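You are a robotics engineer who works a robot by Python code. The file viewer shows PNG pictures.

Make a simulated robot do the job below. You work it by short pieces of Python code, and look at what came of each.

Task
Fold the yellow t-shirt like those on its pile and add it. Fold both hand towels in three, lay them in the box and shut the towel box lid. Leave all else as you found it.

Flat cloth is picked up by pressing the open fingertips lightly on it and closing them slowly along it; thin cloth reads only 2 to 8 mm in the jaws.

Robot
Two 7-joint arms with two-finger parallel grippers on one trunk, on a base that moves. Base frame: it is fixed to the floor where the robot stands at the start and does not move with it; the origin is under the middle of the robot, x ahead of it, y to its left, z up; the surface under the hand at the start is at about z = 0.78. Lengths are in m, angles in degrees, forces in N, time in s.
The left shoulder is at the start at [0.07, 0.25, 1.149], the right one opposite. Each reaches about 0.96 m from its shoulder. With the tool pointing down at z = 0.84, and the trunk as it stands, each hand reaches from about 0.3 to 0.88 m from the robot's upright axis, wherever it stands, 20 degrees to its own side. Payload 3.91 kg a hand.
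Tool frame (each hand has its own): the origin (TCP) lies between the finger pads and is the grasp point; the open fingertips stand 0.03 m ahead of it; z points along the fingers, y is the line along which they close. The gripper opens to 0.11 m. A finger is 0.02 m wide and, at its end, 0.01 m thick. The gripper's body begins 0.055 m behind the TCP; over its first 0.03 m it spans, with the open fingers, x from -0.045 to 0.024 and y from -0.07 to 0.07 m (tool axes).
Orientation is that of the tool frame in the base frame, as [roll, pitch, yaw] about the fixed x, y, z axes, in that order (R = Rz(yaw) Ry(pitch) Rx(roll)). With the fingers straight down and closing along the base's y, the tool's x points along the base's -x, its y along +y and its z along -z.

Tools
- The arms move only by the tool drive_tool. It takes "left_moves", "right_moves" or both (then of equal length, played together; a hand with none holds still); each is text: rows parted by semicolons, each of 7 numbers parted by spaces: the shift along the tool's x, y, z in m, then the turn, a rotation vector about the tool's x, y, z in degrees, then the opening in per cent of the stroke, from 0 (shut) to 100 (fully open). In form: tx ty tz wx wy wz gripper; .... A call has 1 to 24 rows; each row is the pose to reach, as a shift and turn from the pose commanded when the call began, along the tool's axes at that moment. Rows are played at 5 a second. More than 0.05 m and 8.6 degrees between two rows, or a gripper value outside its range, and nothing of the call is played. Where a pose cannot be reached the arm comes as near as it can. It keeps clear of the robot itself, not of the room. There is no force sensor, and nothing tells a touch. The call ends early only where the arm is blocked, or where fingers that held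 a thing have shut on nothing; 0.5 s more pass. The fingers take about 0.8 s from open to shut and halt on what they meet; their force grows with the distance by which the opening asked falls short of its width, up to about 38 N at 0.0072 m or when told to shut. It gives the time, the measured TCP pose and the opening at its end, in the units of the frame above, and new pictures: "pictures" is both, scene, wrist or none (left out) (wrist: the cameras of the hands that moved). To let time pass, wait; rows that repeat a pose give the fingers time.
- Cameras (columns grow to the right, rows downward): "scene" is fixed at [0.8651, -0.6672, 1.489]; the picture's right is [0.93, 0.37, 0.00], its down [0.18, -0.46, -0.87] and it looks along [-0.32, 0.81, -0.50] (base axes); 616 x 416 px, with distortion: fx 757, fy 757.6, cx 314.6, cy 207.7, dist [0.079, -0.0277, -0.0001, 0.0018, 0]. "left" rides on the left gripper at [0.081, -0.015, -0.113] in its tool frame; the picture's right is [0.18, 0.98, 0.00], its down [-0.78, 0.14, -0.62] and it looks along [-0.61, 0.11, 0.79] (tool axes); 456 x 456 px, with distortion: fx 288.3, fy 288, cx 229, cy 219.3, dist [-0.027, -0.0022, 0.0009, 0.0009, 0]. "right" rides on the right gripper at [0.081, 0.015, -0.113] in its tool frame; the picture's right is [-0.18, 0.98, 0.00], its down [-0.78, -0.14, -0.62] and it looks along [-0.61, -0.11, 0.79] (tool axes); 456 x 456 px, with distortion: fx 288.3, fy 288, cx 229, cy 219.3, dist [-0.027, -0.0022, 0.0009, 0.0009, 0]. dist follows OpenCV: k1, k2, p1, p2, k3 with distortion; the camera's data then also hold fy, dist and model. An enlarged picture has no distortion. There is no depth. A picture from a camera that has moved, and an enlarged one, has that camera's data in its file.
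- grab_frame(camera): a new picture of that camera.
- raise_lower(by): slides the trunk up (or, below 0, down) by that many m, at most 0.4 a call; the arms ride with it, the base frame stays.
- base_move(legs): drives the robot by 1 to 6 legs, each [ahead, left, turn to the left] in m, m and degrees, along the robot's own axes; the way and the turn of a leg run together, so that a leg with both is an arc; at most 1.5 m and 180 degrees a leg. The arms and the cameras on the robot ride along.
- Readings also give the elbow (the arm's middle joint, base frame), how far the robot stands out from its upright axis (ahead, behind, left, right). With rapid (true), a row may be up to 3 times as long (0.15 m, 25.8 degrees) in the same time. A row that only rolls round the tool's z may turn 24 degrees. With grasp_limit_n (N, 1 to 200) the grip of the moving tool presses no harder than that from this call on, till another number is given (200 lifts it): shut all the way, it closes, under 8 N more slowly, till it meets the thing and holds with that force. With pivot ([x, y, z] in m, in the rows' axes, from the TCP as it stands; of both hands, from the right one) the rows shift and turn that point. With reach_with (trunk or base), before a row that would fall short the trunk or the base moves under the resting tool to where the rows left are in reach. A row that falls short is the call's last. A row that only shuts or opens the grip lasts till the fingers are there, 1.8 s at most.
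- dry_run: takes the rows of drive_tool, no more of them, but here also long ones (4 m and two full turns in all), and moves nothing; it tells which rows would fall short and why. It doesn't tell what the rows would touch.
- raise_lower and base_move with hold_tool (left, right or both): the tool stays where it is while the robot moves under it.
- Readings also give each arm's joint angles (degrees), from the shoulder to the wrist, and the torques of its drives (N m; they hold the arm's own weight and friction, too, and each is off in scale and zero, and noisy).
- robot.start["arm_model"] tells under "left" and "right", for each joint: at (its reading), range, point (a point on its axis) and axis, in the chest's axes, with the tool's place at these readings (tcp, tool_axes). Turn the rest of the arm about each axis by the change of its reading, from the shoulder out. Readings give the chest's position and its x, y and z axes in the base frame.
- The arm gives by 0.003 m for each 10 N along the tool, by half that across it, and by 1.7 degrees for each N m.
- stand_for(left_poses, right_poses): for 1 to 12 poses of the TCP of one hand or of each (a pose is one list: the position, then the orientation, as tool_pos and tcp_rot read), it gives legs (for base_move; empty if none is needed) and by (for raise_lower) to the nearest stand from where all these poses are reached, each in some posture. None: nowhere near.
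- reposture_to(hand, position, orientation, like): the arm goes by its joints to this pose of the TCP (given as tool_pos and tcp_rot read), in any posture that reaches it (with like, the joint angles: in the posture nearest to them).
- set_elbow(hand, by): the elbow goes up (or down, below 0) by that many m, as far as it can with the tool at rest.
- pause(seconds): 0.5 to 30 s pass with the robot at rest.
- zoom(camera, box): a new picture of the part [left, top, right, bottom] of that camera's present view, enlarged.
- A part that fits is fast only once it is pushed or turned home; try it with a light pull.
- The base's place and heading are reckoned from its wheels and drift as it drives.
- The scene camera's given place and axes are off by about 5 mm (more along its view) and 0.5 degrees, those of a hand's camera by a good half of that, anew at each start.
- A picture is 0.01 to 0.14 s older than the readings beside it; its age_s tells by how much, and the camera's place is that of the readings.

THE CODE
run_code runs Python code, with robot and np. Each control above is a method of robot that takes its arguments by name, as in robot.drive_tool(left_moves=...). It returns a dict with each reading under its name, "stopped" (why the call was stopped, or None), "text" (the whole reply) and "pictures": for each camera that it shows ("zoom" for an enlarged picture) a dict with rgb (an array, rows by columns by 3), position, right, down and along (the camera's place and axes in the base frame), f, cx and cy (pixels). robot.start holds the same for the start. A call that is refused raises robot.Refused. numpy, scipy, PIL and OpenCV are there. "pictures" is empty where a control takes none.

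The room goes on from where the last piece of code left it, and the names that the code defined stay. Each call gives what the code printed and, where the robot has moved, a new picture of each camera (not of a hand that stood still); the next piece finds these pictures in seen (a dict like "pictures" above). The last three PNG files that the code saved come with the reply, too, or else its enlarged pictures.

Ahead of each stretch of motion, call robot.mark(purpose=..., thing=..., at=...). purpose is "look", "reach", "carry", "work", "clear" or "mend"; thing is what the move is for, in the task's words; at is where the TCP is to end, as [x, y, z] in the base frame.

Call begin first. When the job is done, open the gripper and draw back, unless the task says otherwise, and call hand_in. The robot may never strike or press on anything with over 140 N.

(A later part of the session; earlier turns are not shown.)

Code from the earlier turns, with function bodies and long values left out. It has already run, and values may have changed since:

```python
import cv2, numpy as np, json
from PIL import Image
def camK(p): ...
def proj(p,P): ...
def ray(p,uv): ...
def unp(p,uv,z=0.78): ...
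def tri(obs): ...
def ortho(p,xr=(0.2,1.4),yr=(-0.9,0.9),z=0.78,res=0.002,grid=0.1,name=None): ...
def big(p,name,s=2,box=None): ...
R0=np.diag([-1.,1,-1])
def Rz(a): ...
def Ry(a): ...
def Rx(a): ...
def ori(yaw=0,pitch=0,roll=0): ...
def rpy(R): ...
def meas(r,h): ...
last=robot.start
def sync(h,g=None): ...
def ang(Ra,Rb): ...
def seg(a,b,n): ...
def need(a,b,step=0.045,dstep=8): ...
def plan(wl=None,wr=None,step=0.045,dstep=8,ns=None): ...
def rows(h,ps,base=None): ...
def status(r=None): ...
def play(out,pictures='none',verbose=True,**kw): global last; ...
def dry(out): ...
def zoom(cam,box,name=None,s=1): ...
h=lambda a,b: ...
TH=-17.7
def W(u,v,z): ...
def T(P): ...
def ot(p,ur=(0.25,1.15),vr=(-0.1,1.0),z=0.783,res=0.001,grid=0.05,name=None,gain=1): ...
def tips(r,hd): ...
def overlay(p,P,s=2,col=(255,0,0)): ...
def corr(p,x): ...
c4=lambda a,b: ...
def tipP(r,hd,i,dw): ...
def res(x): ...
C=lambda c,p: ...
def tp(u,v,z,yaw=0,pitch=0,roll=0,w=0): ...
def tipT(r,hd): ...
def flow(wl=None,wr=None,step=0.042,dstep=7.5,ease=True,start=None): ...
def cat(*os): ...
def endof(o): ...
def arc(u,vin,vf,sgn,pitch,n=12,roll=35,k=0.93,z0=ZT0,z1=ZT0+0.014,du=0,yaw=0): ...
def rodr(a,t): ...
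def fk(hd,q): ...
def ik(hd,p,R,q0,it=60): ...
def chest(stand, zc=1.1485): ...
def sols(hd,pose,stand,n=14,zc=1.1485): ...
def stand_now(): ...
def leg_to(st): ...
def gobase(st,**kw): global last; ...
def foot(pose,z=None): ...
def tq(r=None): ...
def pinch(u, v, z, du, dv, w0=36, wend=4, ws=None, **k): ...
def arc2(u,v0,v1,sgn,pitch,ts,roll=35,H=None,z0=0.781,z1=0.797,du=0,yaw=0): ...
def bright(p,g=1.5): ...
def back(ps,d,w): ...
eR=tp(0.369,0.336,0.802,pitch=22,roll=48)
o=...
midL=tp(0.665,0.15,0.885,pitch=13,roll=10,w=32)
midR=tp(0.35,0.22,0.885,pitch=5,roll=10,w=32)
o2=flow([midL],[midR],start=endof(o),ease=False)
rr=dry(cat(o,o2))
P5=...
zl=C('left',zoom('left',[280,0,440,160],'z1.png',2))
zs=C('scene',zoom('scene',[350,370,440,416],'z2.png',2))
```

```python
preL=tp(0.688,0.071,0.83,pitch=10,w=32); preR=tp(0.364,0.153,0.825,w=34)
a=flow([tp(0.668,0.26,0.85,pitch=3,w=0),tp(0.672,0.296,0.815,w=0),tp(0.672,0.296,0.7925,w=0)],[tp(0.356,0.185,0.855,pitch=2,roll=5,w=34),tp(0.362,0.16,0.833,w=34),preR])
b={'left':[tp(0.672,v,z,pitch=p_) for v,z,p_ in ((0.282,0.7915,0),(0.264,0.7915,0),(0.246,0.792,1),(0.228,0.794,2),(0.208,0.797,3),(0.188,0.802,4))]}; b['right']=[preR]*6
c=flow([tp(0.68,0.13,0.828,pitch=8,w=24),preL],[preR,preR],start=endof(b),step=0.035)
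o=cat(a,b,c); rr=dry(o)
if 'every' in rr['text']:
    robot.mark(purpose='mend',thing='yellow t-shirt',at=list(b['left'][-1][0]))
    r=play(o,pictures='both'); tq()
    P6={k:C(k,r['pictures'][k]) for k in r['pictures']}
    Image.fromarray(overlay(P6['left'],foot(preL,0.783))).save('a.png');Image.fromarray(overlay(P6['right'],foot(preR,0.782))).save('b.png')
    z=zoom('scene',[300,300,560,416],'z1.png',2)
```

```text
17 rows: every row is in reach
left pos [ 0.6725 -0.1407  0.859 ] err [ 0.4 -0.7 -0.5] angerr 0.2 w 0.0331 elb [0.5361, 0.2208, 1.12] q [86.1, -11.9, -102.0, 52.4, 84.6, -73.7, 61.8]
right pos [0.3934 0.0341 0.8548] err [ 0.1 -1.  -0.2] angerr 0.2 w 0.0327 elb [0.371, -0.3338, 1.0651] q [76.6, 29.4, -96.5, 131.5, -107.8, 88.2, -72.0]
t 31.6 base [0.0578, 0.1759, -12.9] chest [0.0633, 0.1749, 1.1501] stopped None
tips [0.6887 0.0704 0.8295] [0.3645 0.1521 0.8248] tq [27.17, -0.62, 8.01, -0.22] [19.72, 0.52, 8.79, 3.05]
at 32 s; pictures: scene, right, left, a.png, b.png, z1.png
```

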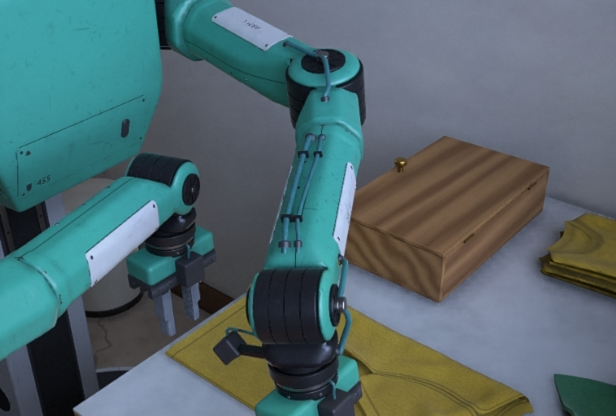

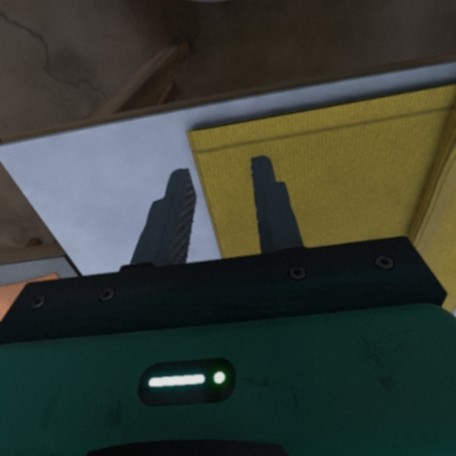

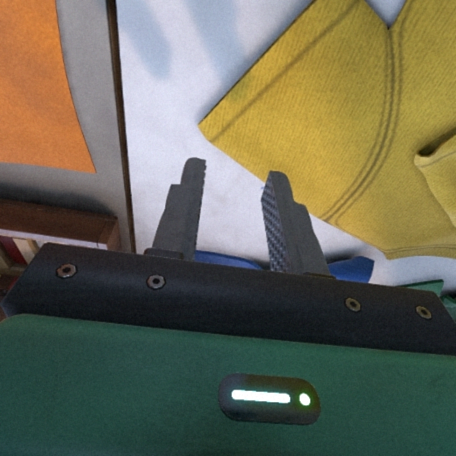

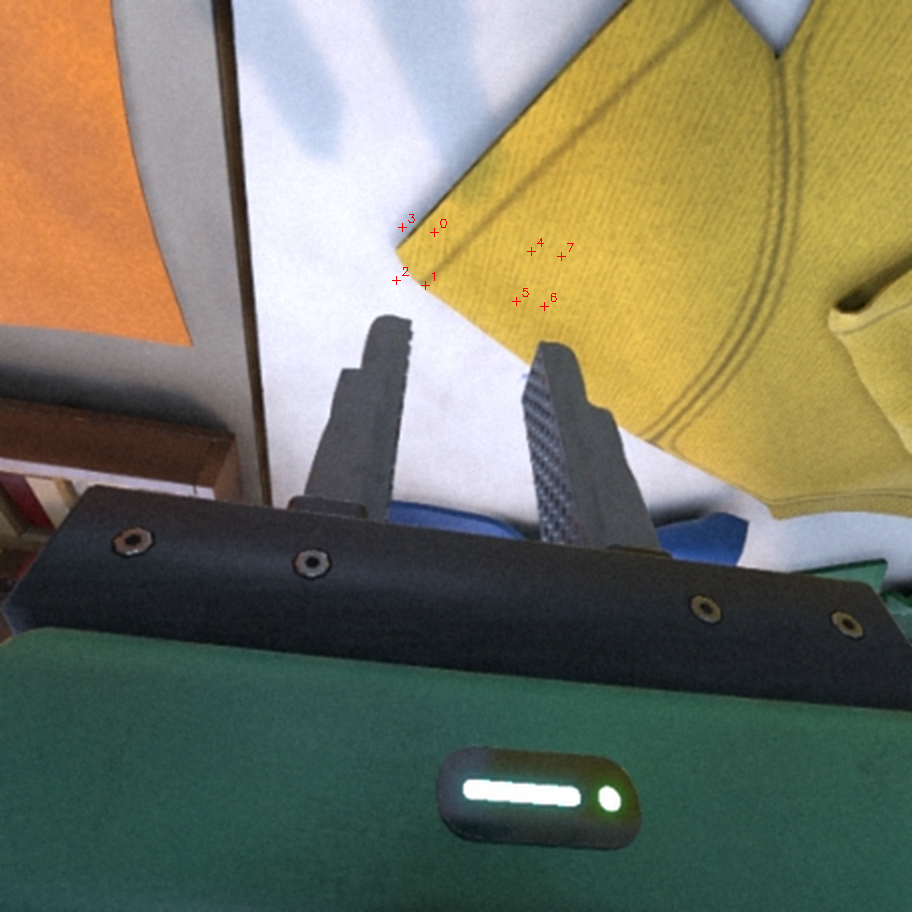

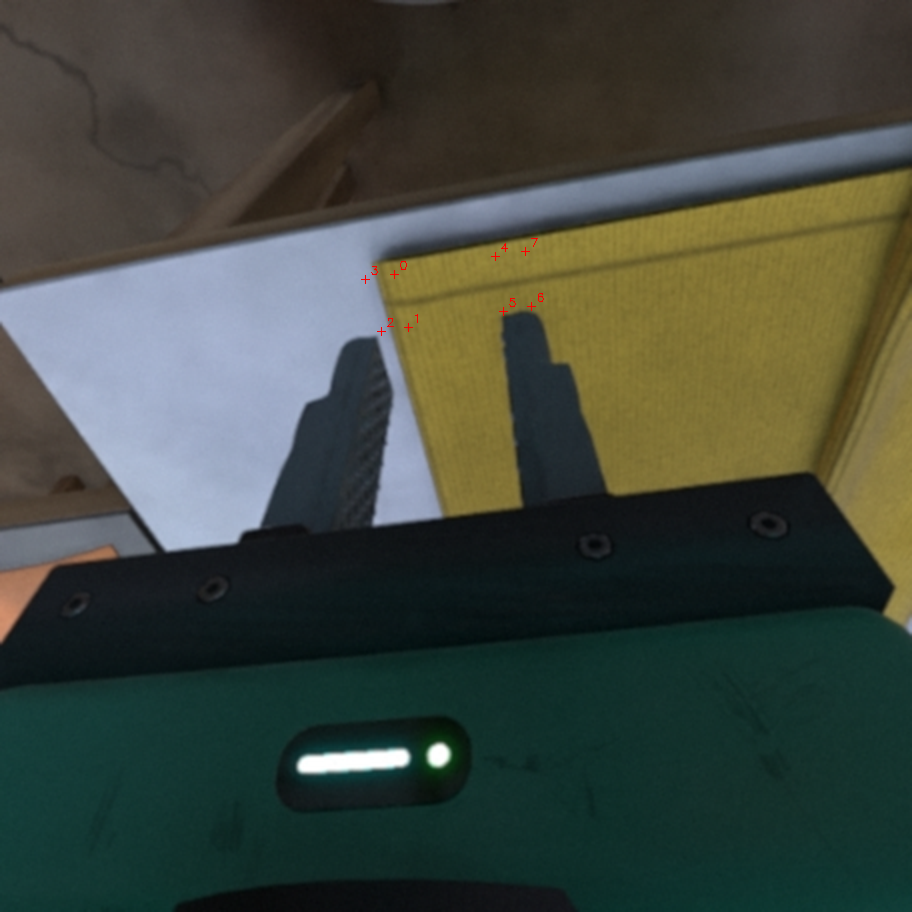

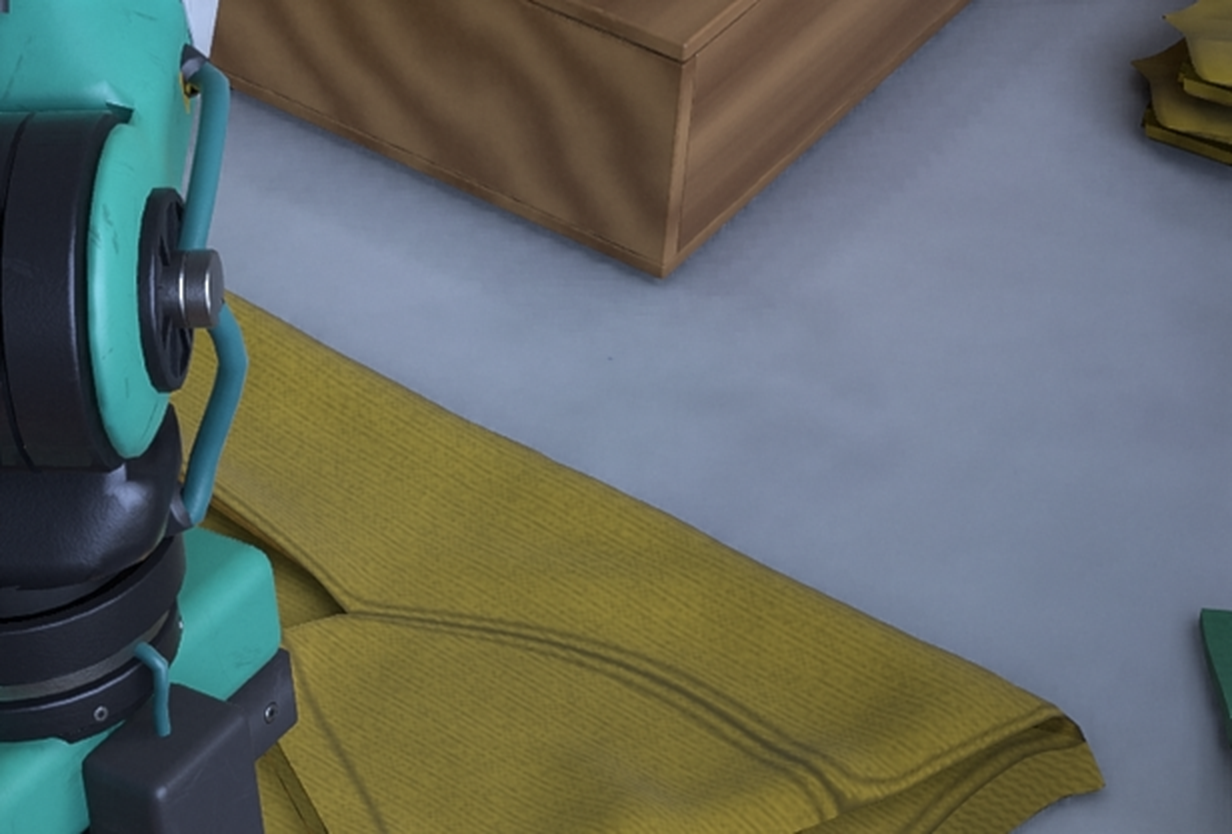

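```python
def pinch(u,v,z,du,dv,w0=36,wend=4,ws=None,lead=0.6,**k):
    ws=ws or [w for w in np.arange(w0,10,-7.0)]+[6,0]
    out=[]
    for i,w in enumerate(ws):
        wn=ws[min(i+1,len(ws)-1)]; we=w+(wn-w)*lead*(i>0)
        s=(w0-max(we,wend))/2000
        out.append(tp(u+du*s,v+dv*s,z,w=w,**k))
    return out+[out[-1]]
print('tipL',T(unp(P6['left'],h(828,320),0.79)),'tipR',T(unp(P6['left'],h(396,250),0.783)),'neckR',T(unp(P6['left'],h(778,518),0.783)),'blue',T(unp(P6['left'],h(748,522),0.80)))
robot.mark(purpose='reach',thing='yellow t-shirt',at=list(tp(0.686,0.071,0.779,pitch=10)[0]))
o={'left':[tp(0.686,0.071,z,pitch=10,w=32) for z in (0.808,0.791,0.783)]+pinch(0.686,0.071,0.7787,0,1,w0=32,ws=[32,26,20,14,7,0],pitch=10),
   'right':[tp(0.366,0.153,z,w=34) for z in (0.805,0.79,0.782)]+pinch(0.366,0.153,0.7777,0,1,w0=34,ws=[34,27,20,14,7,0])}
r=play(o,pictures='both'); tq()
z=zoom('right',[160,110,280,230]); big(bright(z),'z2.png',2)
z=zoom('left',[170,80,320,230],'z1.png',2)
```

```text
tipL [0.6784 0.1907 0.79  ] tipR [0.6867 0.0438 0.783 ] neckR [0.7975 0.2511 0.783 ] blue [0.7823 0.2197 0.8   ]
left pos [ 0.6745 -0.127   0.8106] err [ 0.1 -1.   2.4] angerr 0.1 w 0.0019 elb [0.537, 0.2302, 1.09] q [81.7, -10.6, -103.0, 52.3, 81.3, -70.8, 61.5]
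right pos [0.3999 0.0472 0.8101] err [ 0.1 -1.6  2.4] angerr 0.4 w 0.0034 elb [0.3728, -0.3201, 1.0371] q [72.4, 27.2, -99.7, 127.1, -113.6, 85.5, -73.1]
t 34.3 base [0.0579, 0.1759, -12.9] chest [0.0621, 0.1751, 1.1501] stopped None
tips [0.6864 0.084  0.7811] [0.3667 0.1668 0.7801] tq [23.07, -0.59, 5.55, -0.3] [17.21, 0.42, 5.97, 2.74]
at 34 s; pictures: scene, right, left, z2.png, z1.png
```

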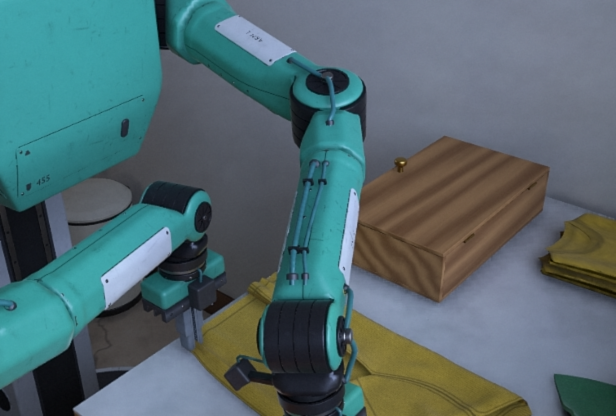

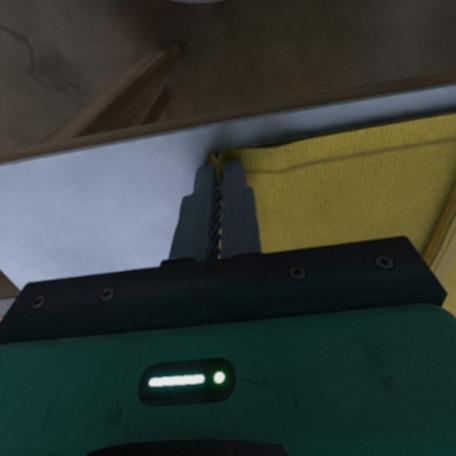

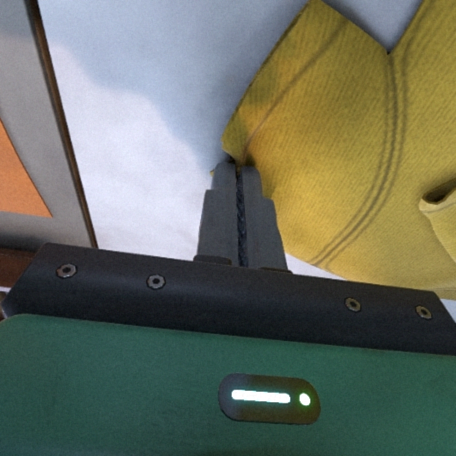

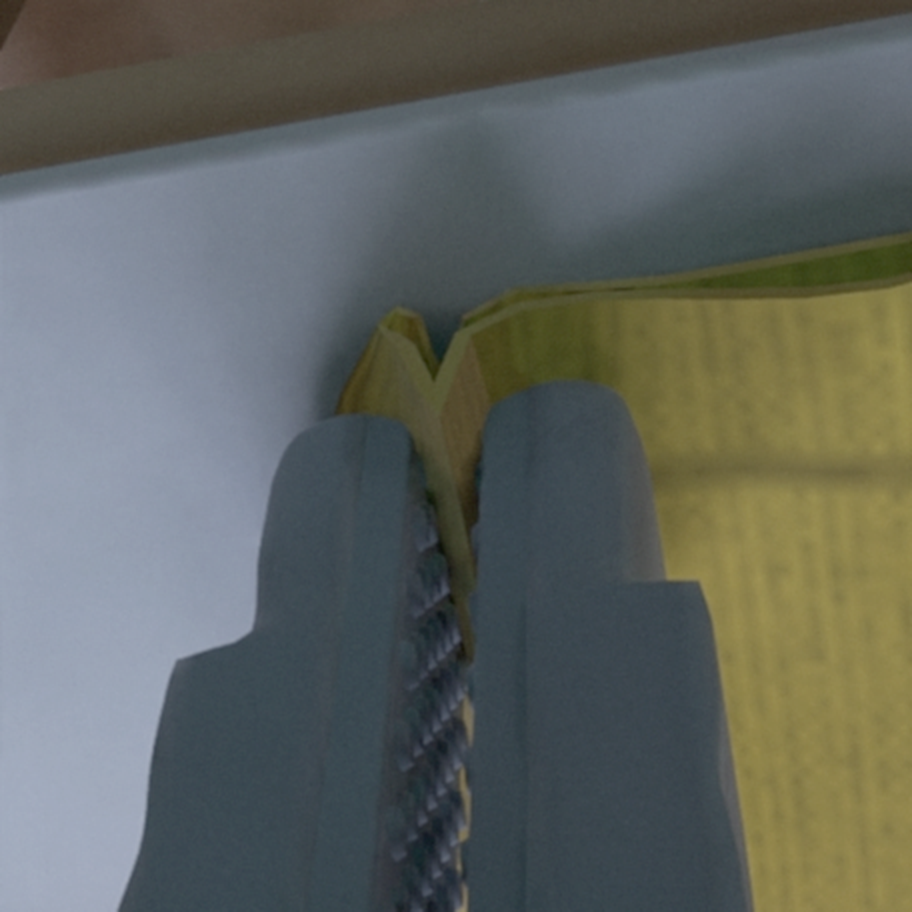

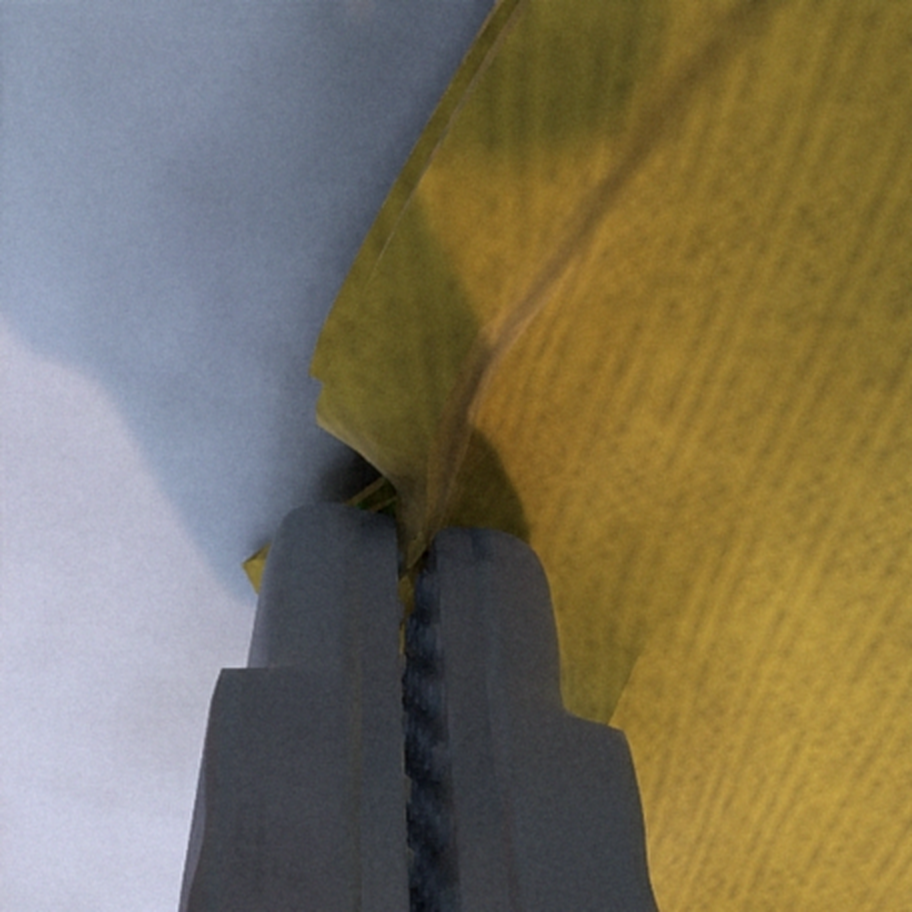

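```python
Lp=[(0.086,0.792,0),(0.092,0.808,-4),(0.104,0.824,-10),(0.122,0.836,-17),(0.146,0.843,-24),(0.174,0.846,-31),(0.204,0.845,-38),(0.234,0.840,-44),(0.262,0.832,-48),(0.287,0.823,-50),(0.307,0.815,-50),(0.32,0.809,-50),(0.326,0.806,-50)]
Rp=[(0.167,0.786,0),(0.168,0.793,-4),(0.171,0.80,-10),(0.175,0.806,-17),(0.181,0.81,-24),(0.188,0.812,-30),(0.196,0.812,-36),(0.204,0.811,-41),(0.212,0.809,-44),(0.219,0.806,-45),(0.225,0.803,-45),(0.229,0.801,-45),(0.231,0.80,-45)]
o={'left':[tp(0.688,v,z,pitch=10-0.5*i,roll=ro) for i,(v,z,ro) in enumerate(Lp)],'right':[tp(0.365,v,z,roll=ro) for v,z,ro in Rp]}
rr=dry(o)
if 'every' in rr['text']:
    robot.mark(purpose='work',thing='yellow t-shirt',at=list(o['left'][-1][0]))
    r=play(o,pictures='both'); tq()
    P7={k:C(k,r['pictures'][k]) for k in r['pictures']}
    z=zoom('scene',[200,200,560,416],'z1.png',2)
    ot(P7['scene'],ur=(0.3,0.9),vr=(0.0,0.65),z=0.785,res=0.0007,name='z3.png');
    z=zoom('right',[130,90,270,230]); big(bright(z),'z2.png',2)
```

```text
13 rows: every row is in reach
left pos [0.7603 0.1227 0.8246] err [ 0.  -1.  -0.6] angerr 0.2 w 0.0019 elb [0.533, 0.5253, 0.9969] q [63.4, 31.8, -73.4, 69.3, 115.3, -60.1, 12.9]
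right pos [0.4249 0.1287 0.8218] err [ 0.5 -0.6  0.6] angerr 0.2 w 0.0034 elb [0.472, -0.069, 1.137] q [89.7, -12.2, -118.9, 95.1, -76.8, 103.2, -69.2]
t 38.2 base [0.0578, 0.1759, -12.9] chest [0.064, 0.1776, 1.1486] stopped None
tips [0.6885 0.3251 0.8054] [0.3657 0.2307 0.8005] tq [25.33, 2.5, 9.13, 4.15] [21.38, -0.13, 9.15, 0.38]
at 41 s; pictures: scene, right, left, z1.png, z3.png, z2.png
```

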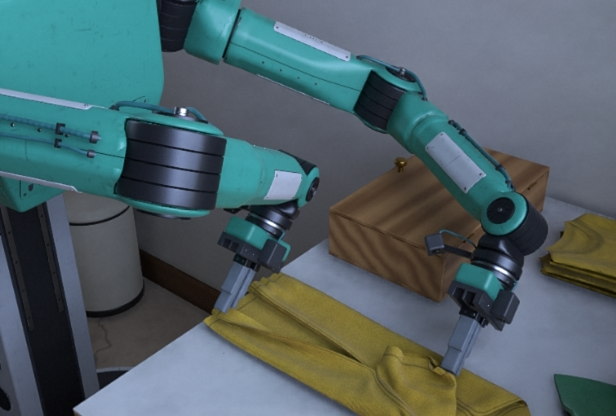

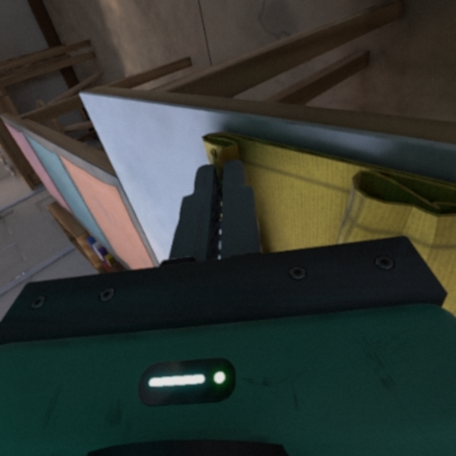

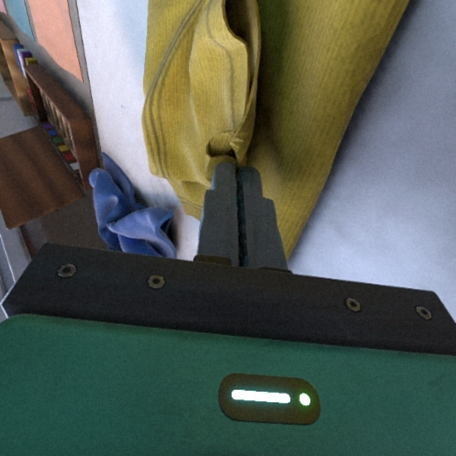

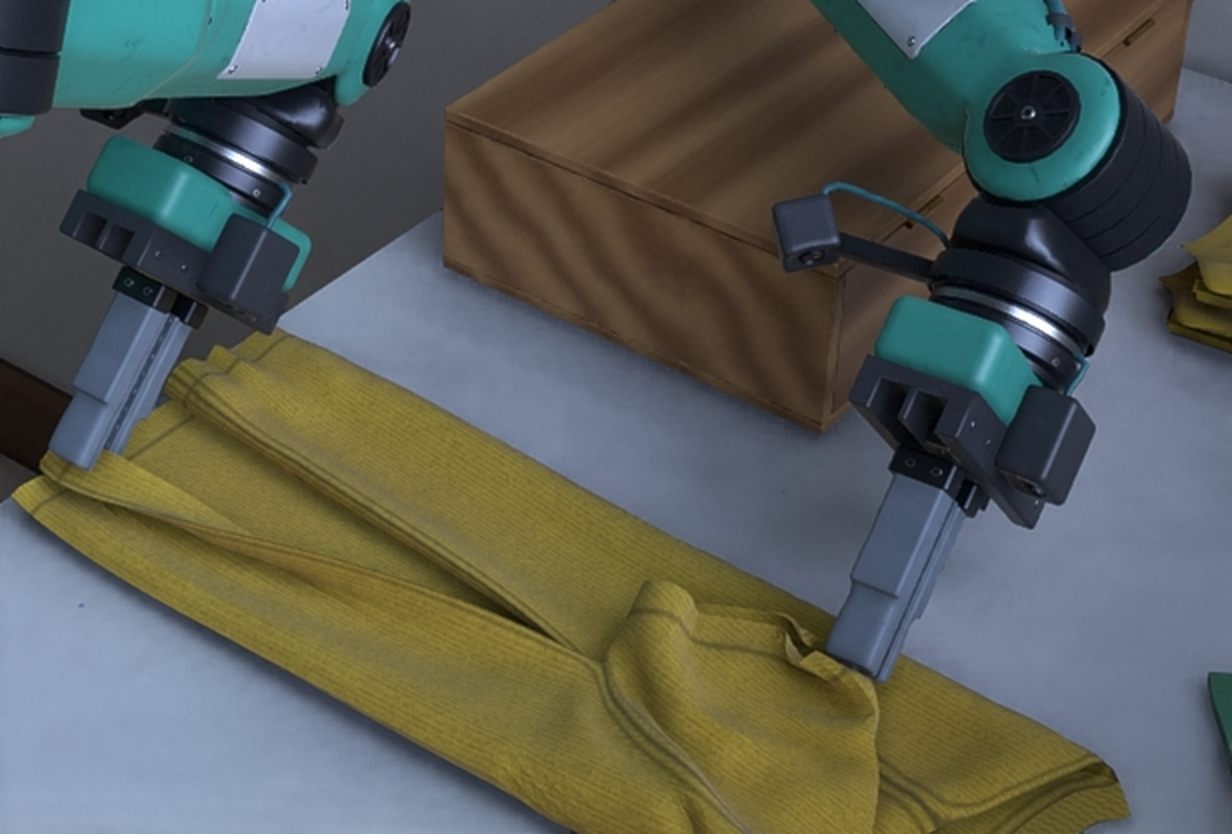

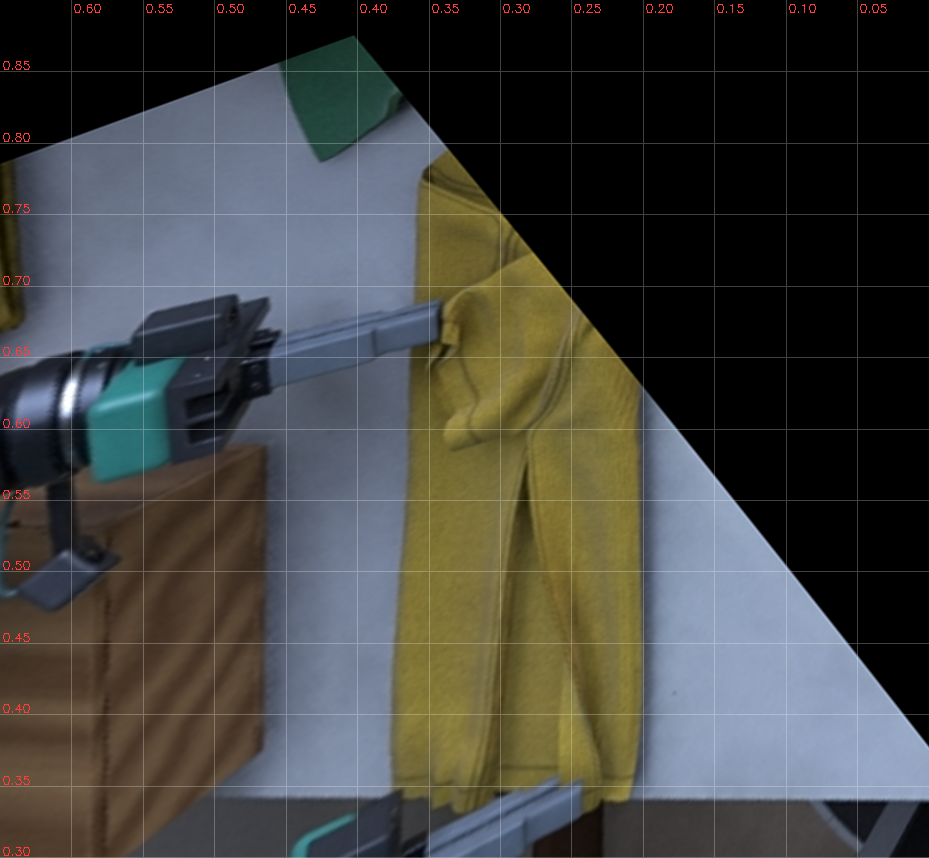

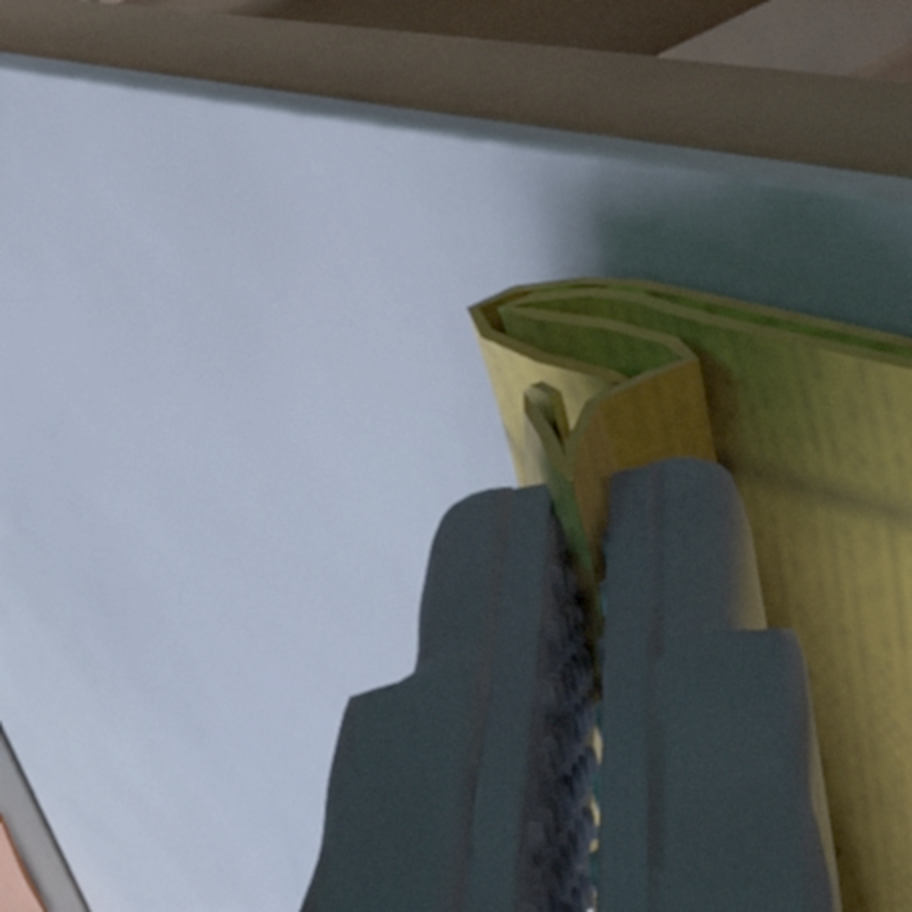

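```python
def tq2(u,v,z,yaw=0,pitch=0,roll=0,w=0):
    # spin about the tool's own axis first, then lean in the table's axes
    R=Rz(TH)@Ry(-pitch)@Rx(roll)@Rz(yaw)@R0; return [W(u,v,z)-0.03*R[:,2],R,w/1.1]
def ikc(hd,ps,q0=None,st=None):
    c,Rb=chest(stand_now() if st is None else st); q,e,P=ik(hd,Rb.T@(ps[0]-c),Rb.T@ps[1],last[hd+'_joint angles'] if q0 is None else q0,120)
    return q,e,T(c+Rb@P[3]),T(c+Rb@P[5])
for hd,v,ro,ys in (('left',0.345,-12,(-90,90)),('right',0.225,12,(-90,90))):
    for y in ys:
        q=None
        for u,z,pi in ((0.76,0.78,0),(0.6,0.85,30),(0.39,0.81,40)):
            q,e,el,wr=ikc(hd,tq2(u,v,z,y,pi,ro),q); print(hd,y,u,q.round(),round(e,4),el.round(2),wr.round(2))
```

```text
left -90 0.76 [ 76.  13. -86.  45.  91. -76. -65.] 0.0 [0.43 0.54 1.06] [0.76 0.39 1.  ]
left -90 0.6 [ 77.  43. -93. 113.  53. -61. -19.] 0.0 [0.33 0.72 1.08] [0.49 0.39 1.04]
left -90 0.39 [  71.   48. -114.  141.    9.  -72.   12.] 0.0253 [0.29 0.75 1.05] [0.27 0.39 0.96]
left 90 0.76 [ 80.  13. -97.  45. 101. -71. 114.] 0.0 [0.43 0.54 1.08] [0.76 0.39 1.  ]
left 90 0.6 [  90.   41. -108.  113.   55.  -53.  168.] 0.0001 [0.34 0.71 1.14] [0.49 0.39 1.04]
left 90 0.39 [ 38.  51. -79. 141.  10. -76. 169.] 0.0253 [0.2  0.75 0.94] [0.27 0.39 0.96]
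right -90 0.76 [  83.    7. -104.   46.  -75.   66.  -49.] 0.0 [ 0.49 -0.05  1.09] [0.76 0.18 1.  ]
right -90 0.6 [ 100.   20. -119.  109. -126.   55.   17.] 0.0 [ 0.48 -0.15  1.21] [0.49 0.18 1.04]
right -90 0.39 [  88.    7. -125.  134. -152.   91.   51.] 0.0001 [ 0.49 -0.06  1.13] [0.25 0.18 0.97]
right 90 0.76 [ 107.   17. -130.   82. -104.   30. -169.] 0.2925 [ 0.45 -0.09  1.32] [0.69 0.12 1.12]
right 90 0.6 [ 111.   12. -134.  109. -123.   43. -152.] 0.0 [ 0.47 -0.1   1.28] [0.49 0.18 1.04]
right 90 0.39 [  98.   -1. -132.  134. -148.   84. -117.] 0.0 [ 0.49 -0.01  1.19] [0.25 0.18 0.97]
at 41 s; pictures: none, as the robot has not moved
```

```python
o={'left':[tp(0.688,0.331,0.806,roll=-50,pitch=4),tp(0.688,0.333,0.808,roll=-49,pitch=4,w=14),tp(0.688,0.339,0.814,roll=-45,pitch=4,w=18),tp(0.688,0.348,0.828,roll=-39,pitch=4,w=22)],
'right':[tp(0.365,0.239,0.80,roll=-45),tp(0.365,0.242,0.802,roll=-45,w=15),tp(0.365,0.25,0.809,roll=-42,w=19),tp(0.366,0.262,0.824,roll=-36,w=22)]}
midL=tq2(0.70,0.36,0.90,-30,2,-18,w=36); midR=tq2(0.47,0.235,0.92,-25,3,-2,w=36)
o2=flow([midL],[midR],start=endof(o),ease=False)
rr=dry(cat(o,o2))
if 'every' in rr['text']:
    robot.mark(purpose='clear',thing='yellow t-shirt',at=list(midL[0]))
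    r=play(cat(o,o2),pictures='both'); tq()
    P8={k:C(k,r['pictures'][k]) for k in r['pictures']}
    ot(P8['right'],ur=(0.3,0.9),vr=(0.0,0.5),z=0.788,res=0.0007,name='a.png',gain=1.3); ot(P8['left'],ur=(0.5,1.0),vr=(0.0,0.5),z=0.788,res=0.0007,name='b.png')
    z=zoom('scene',[200,200,560,416],'z1.png',2)
```

```text
10 rows: every row is in reach
left pos [0.7789 0.1386 0.928 ] err [ 0.7 -0.7 -0.5] angerr 0.2 w 0.0361 elb [0.5701, 0.4987, 1.115] q [84.3, 29.0, -86.0, 74.1, 97.2, -76.7, 8.3]
right pos [0.5183 0.081  0.9508] err [ 0.3 -1.5  0.9] angerr 0.2 w 0.0361 elb [0.4231, -0.2629, 1.2151] q [100.4, 17.1, -101.8, 111.6, -86.9, 80.7, -56.6]
t 46.9 base [0.0578, 0.1759, -12.9] chest [0.0641, 0.1772, 1.1491] stopped None
tips [0.701  0.3596 0.8995] [0.4708 0.2337 0.9209] tq [27.01, 0.7, 10.57, 1.27] [23.73, 0.3, 10.5, -0.82]
at 47 s; pictures: scene, right, left, a.png, b.png, z1.png
```

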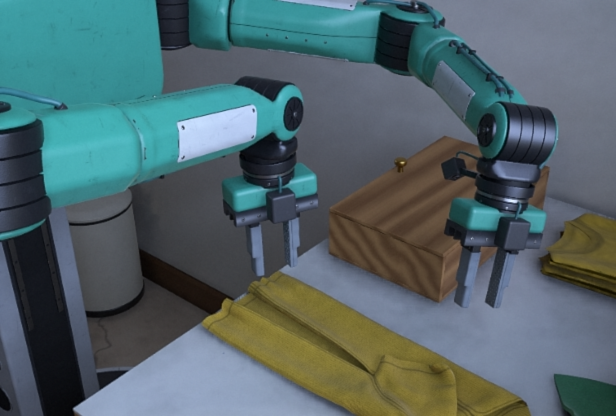

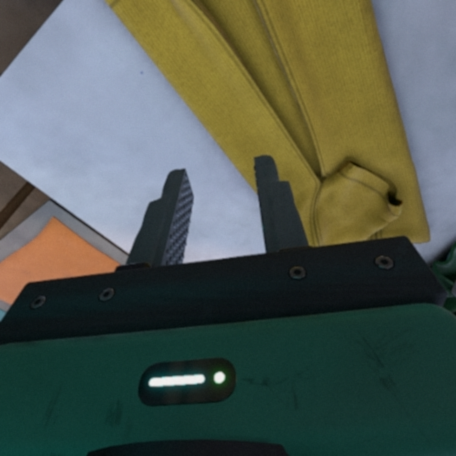

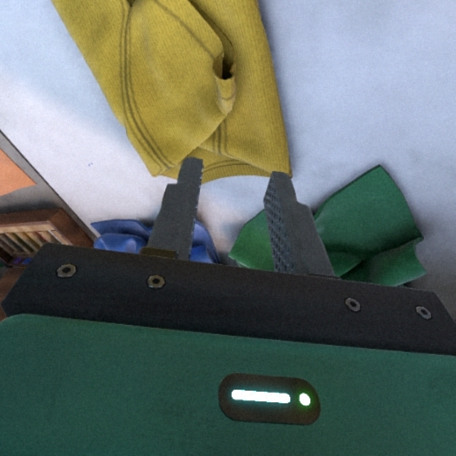

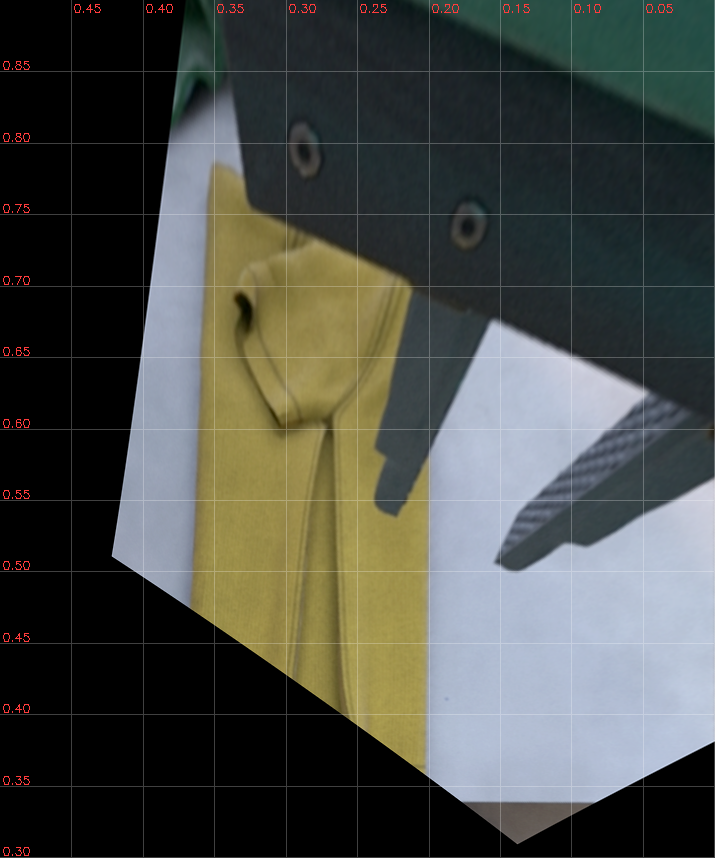

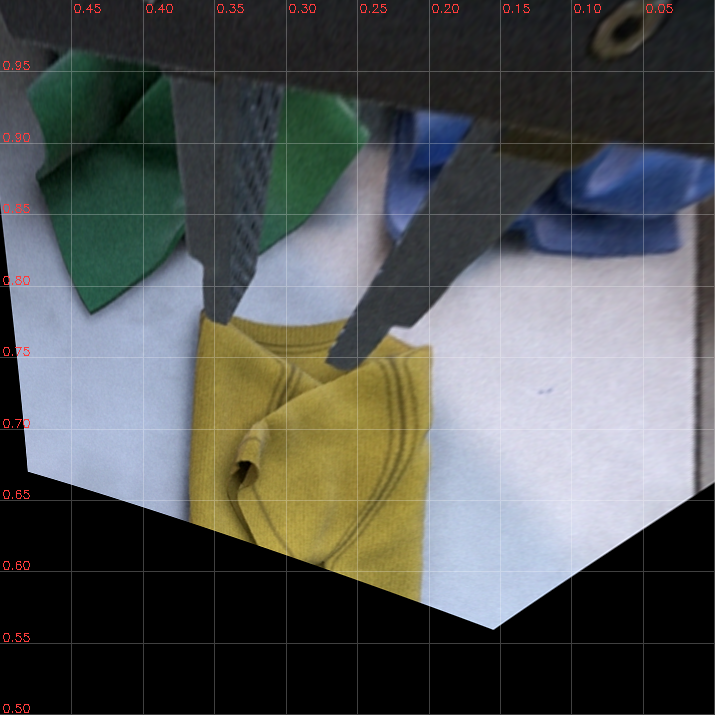

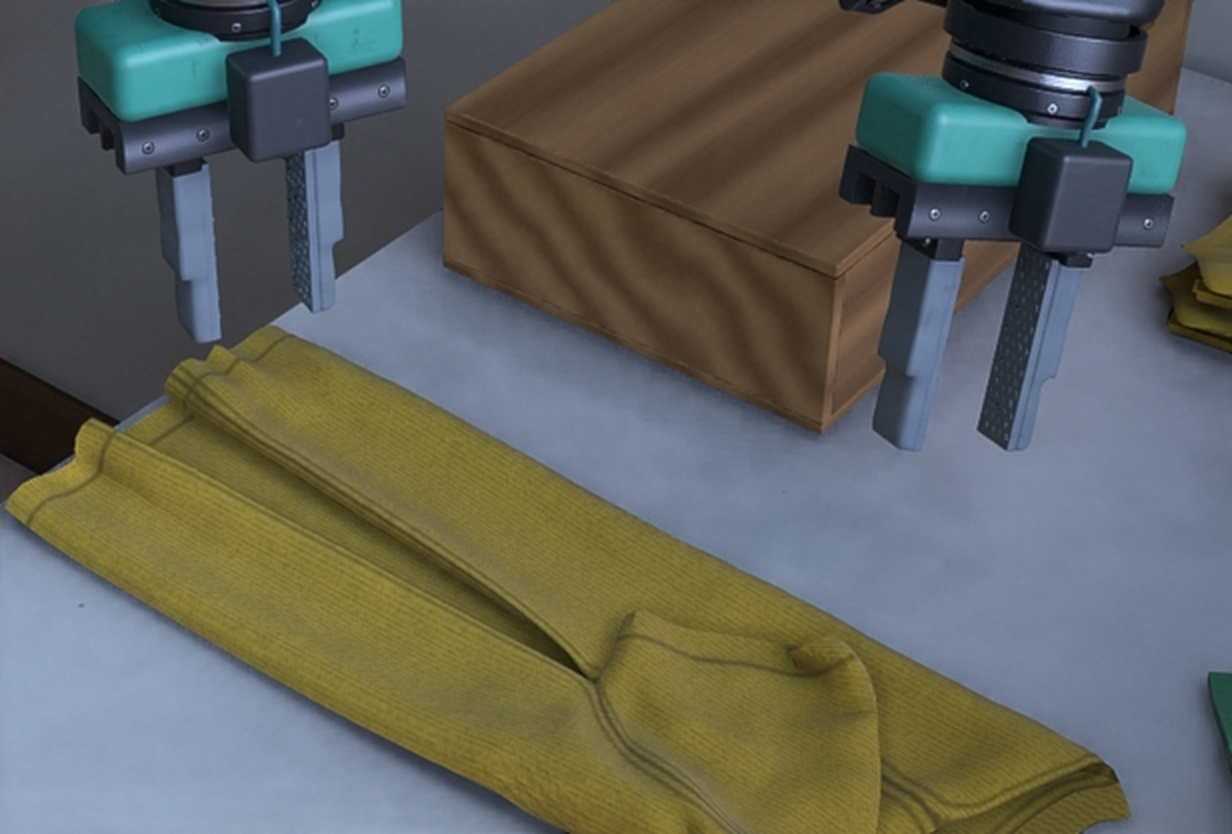

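```python
LE=14
uL,vL,uR,vR=0.750,0.339,0.743,0.226
preL=tq2(uL,vL,0.84,-90,0,-LE,44); preR=tq2(uR,vR,0.84,-90,0,LE,44)
o=flow([tq2(0.74,0.345,0.875,-70,0,-LE,42),preL],[tq2(0.68,0.20,0.89,-70,0,LE,42),preR],dstep=8)
half=[(0.0,0.795,0),(0.006,0.812,2),(0.022,0.838,6),(0.05,0.865,12),(0.088,0.883,19),(0.13,0.89,26),(0.175,0.888,32),(0.22,0.877,35),(0.262,0.858,35),(0.298,0.838,34),(0.325,0.823,33),(0.34,0.815,32)]
def halfrows(uL0,uR0):
    return {'left':[tq2(uL0-d,vL+0.008*d/0.34,z,-90,p_,-LE) for d,z,p_ in half],'right':[tq2(uR0-d,vR+0.002*d/0.34,z,-90,p_,LE) for d,z,p_ in half]}
dn={'left':[tq2(uL,vL,0.782,-90,0,-LE,44)],'right':[tq2(uR,vR,0.782,-90,0,LE,44)]}
dry(o); dry(cat({k:v[1::2] for k,v in o.items()},dn,halfrows(0.732,0.725)));
```

```text
10 rows: every row is in reach
18 rows: every row is in reach
at 47 s; pictures: scene
```

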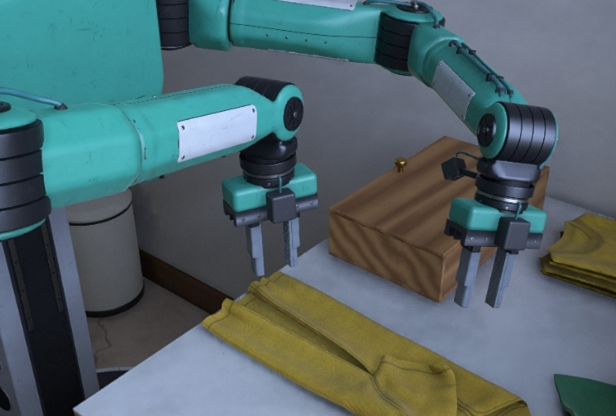

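```python
robot.mark(purpose='reach',thing='yellow t-shirt',at=list(dn['left'][0][0]))
r=play(o,pictures='both'); tq()
P9={k:C(k,r['pictures'][k]) for k in r['pictures']}
Image.fromarray(overlay(P9['left'],np.vstack([foot(preL,0.79),foot(preR,0.79)]))).save('a.png');Image.fromarray(overlay(bright(P9['right'],1.3),foot(preR,0.79))).save('b.png')
```

```text
left pos [0.8204 0.0998 0.8692] err [ 0.6 -2.   0.1] angerr 0.2 w 0.0422 elb [0.578, 0.416, 1.0872] q [80.6, 17.0, -85.9, 54.3, 94.0, -78.2, -59.2]
right pos [ 0.7743 -0.0187  0.8701] err [-0.  -1.2  1. ] angerr 0.1 w 0.0422 elb [0.438, -0.2422, 1.1219] q [86.5, 13.6, -98.9, 59.1, -78.6, 69.2, -42.2]
t 49.5 base [0.0578, 0.1758, -12.9] chest [0.0642, 0.176, 1.1485] stopped None
tips [0.7512 0.3371 0.8401] [0.7433 0.2249 0.841 ] tq [29.88, 0.61, 8.45, 1.59] [30.06, -0.05, 9.05, -0.37]
at 49 s; pictures: scene, right, left, a.png, b.png
```

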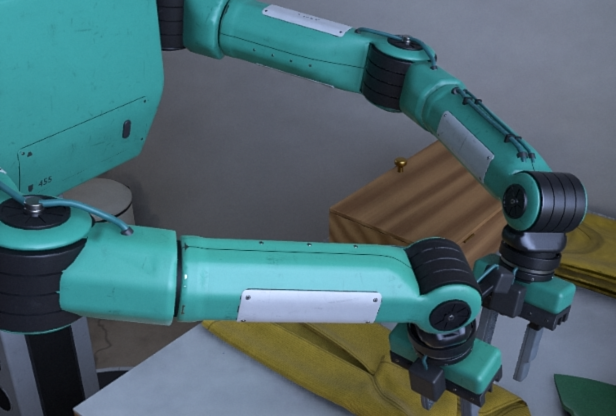

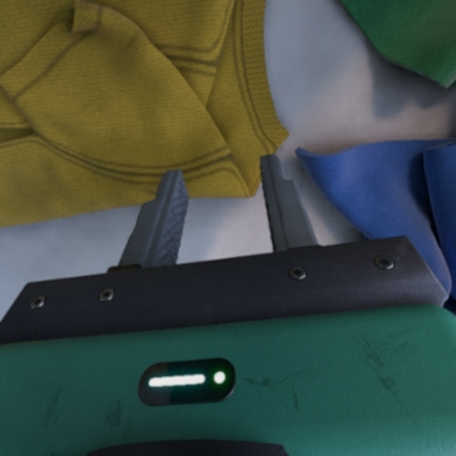

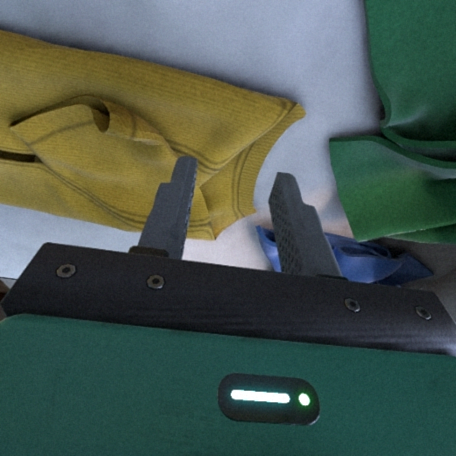

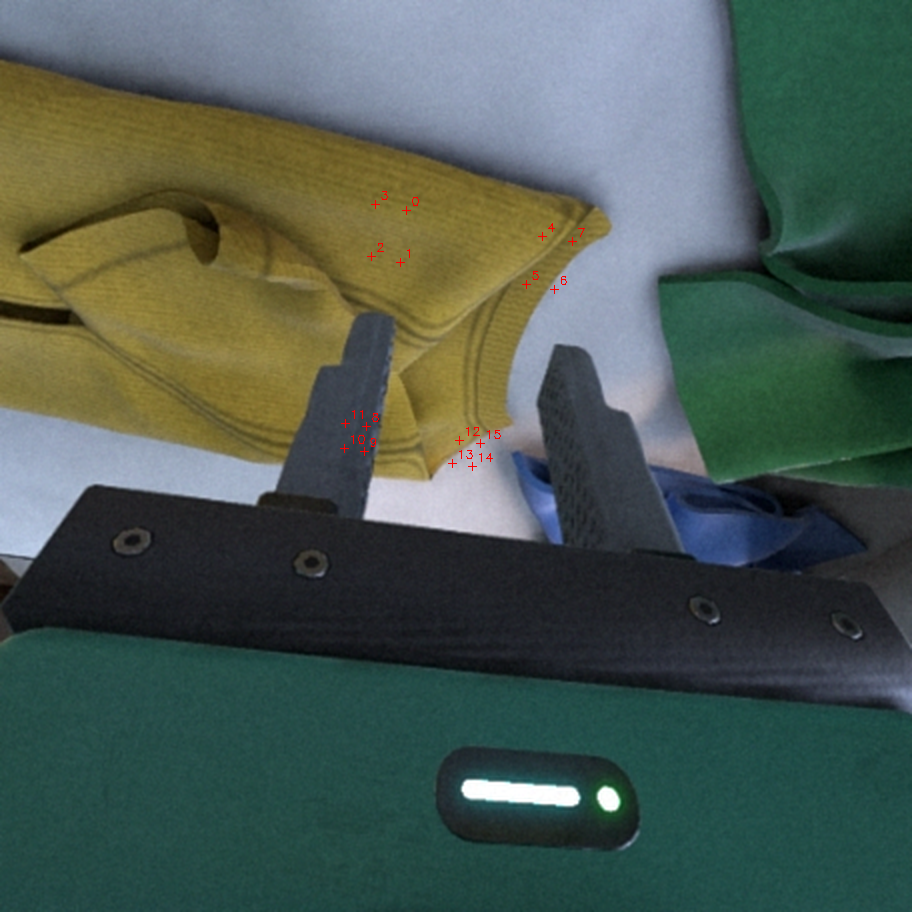

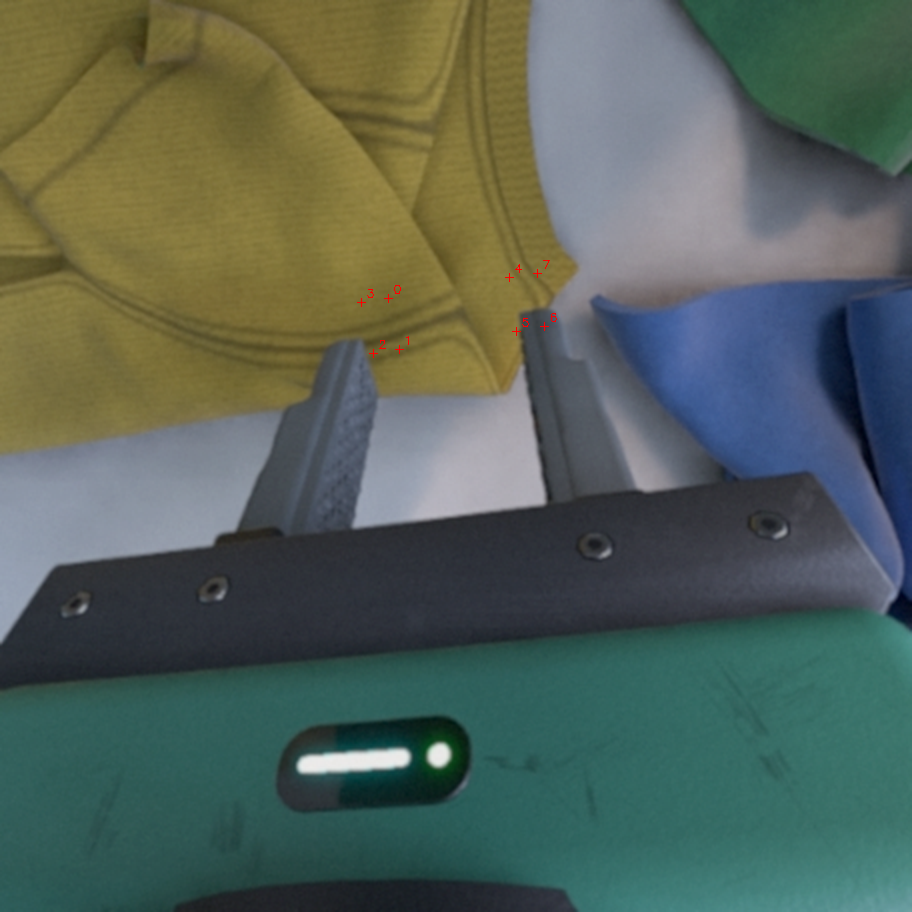

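```python
def pinch2(u,v,z,du,dv,ws,wend=6,lead=0.6,**k):
    out=[]; w0=ws[0]
    for i,w in enumerate(ws):
        wn=ws[min(i+1,len(ws)-1)]; we=w+(wn-w)*lead*(i>0)
        s=(w0-max(we,wend))/2000
        out.append(tq2(u+du*s,v+dv*s,z,w=w,**k))
    return out+[out[-1]]
uL,uR=0.747,0.739; vL=0.340; vR=0.226
ws=[44,37,30,23,16,8,0]
o={'left':[tq2(uL,vL,z,-90,-2,-LE,44) for z in (0.818,0.798,0.787)]+pinch2(uL,vL,0.7805,-1,0,ws,yaw=-90,pitch=-2,roll=-LE),
   'right':[tq2(uR,vR,z,-90,-3,LE,44) for z in (0.818,0.798,0.787)]+pinch2(uR,vR,0.7805,-1,0,ws,yaw=-90,pitch=-3,roll=LE)}
r=play(o,pictures='both'); tq()
z=zoom('right',[130,70,310,250]); big(bright(z,1.2),'z2.png',2)
z=zoom('left',[150,70,330,250],'z1.png',2)
```

```text
left pos [0.8007 0.1068 0.8125] err [ 0.6 -2.4  2.9] angerr 0.4 w 0.0038 elb [0.572, 0.423, 1.06] q [76.6, 17.8, -87.9, 55.9, 93.3, -74.9, -58.9]
right pos [ 0.7542 -0.0125  0.8123] err [ 0.3 -1.5  2.7] angerr 0.2 w 0.0023 elb [0.435, -0.2411, 1.0899] q [81.8, 13.5, -99.7, 59.1, -79.2, 66.8, -42.3]
t 57.0 base [0.0578, 0.1759, -12.9] chest [0.0634, 0.1763, 1.1488] stopped None
tips [0.7295 0.3379 0.7834] [0.7209 0.2247 0.7832] tq [24.35, 1.1, 5.58, 1.26] [26.72, -0.09, 7.16, 0.55]
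at 57 s; pictures: scene, right, left, z2.png, z1.png
```

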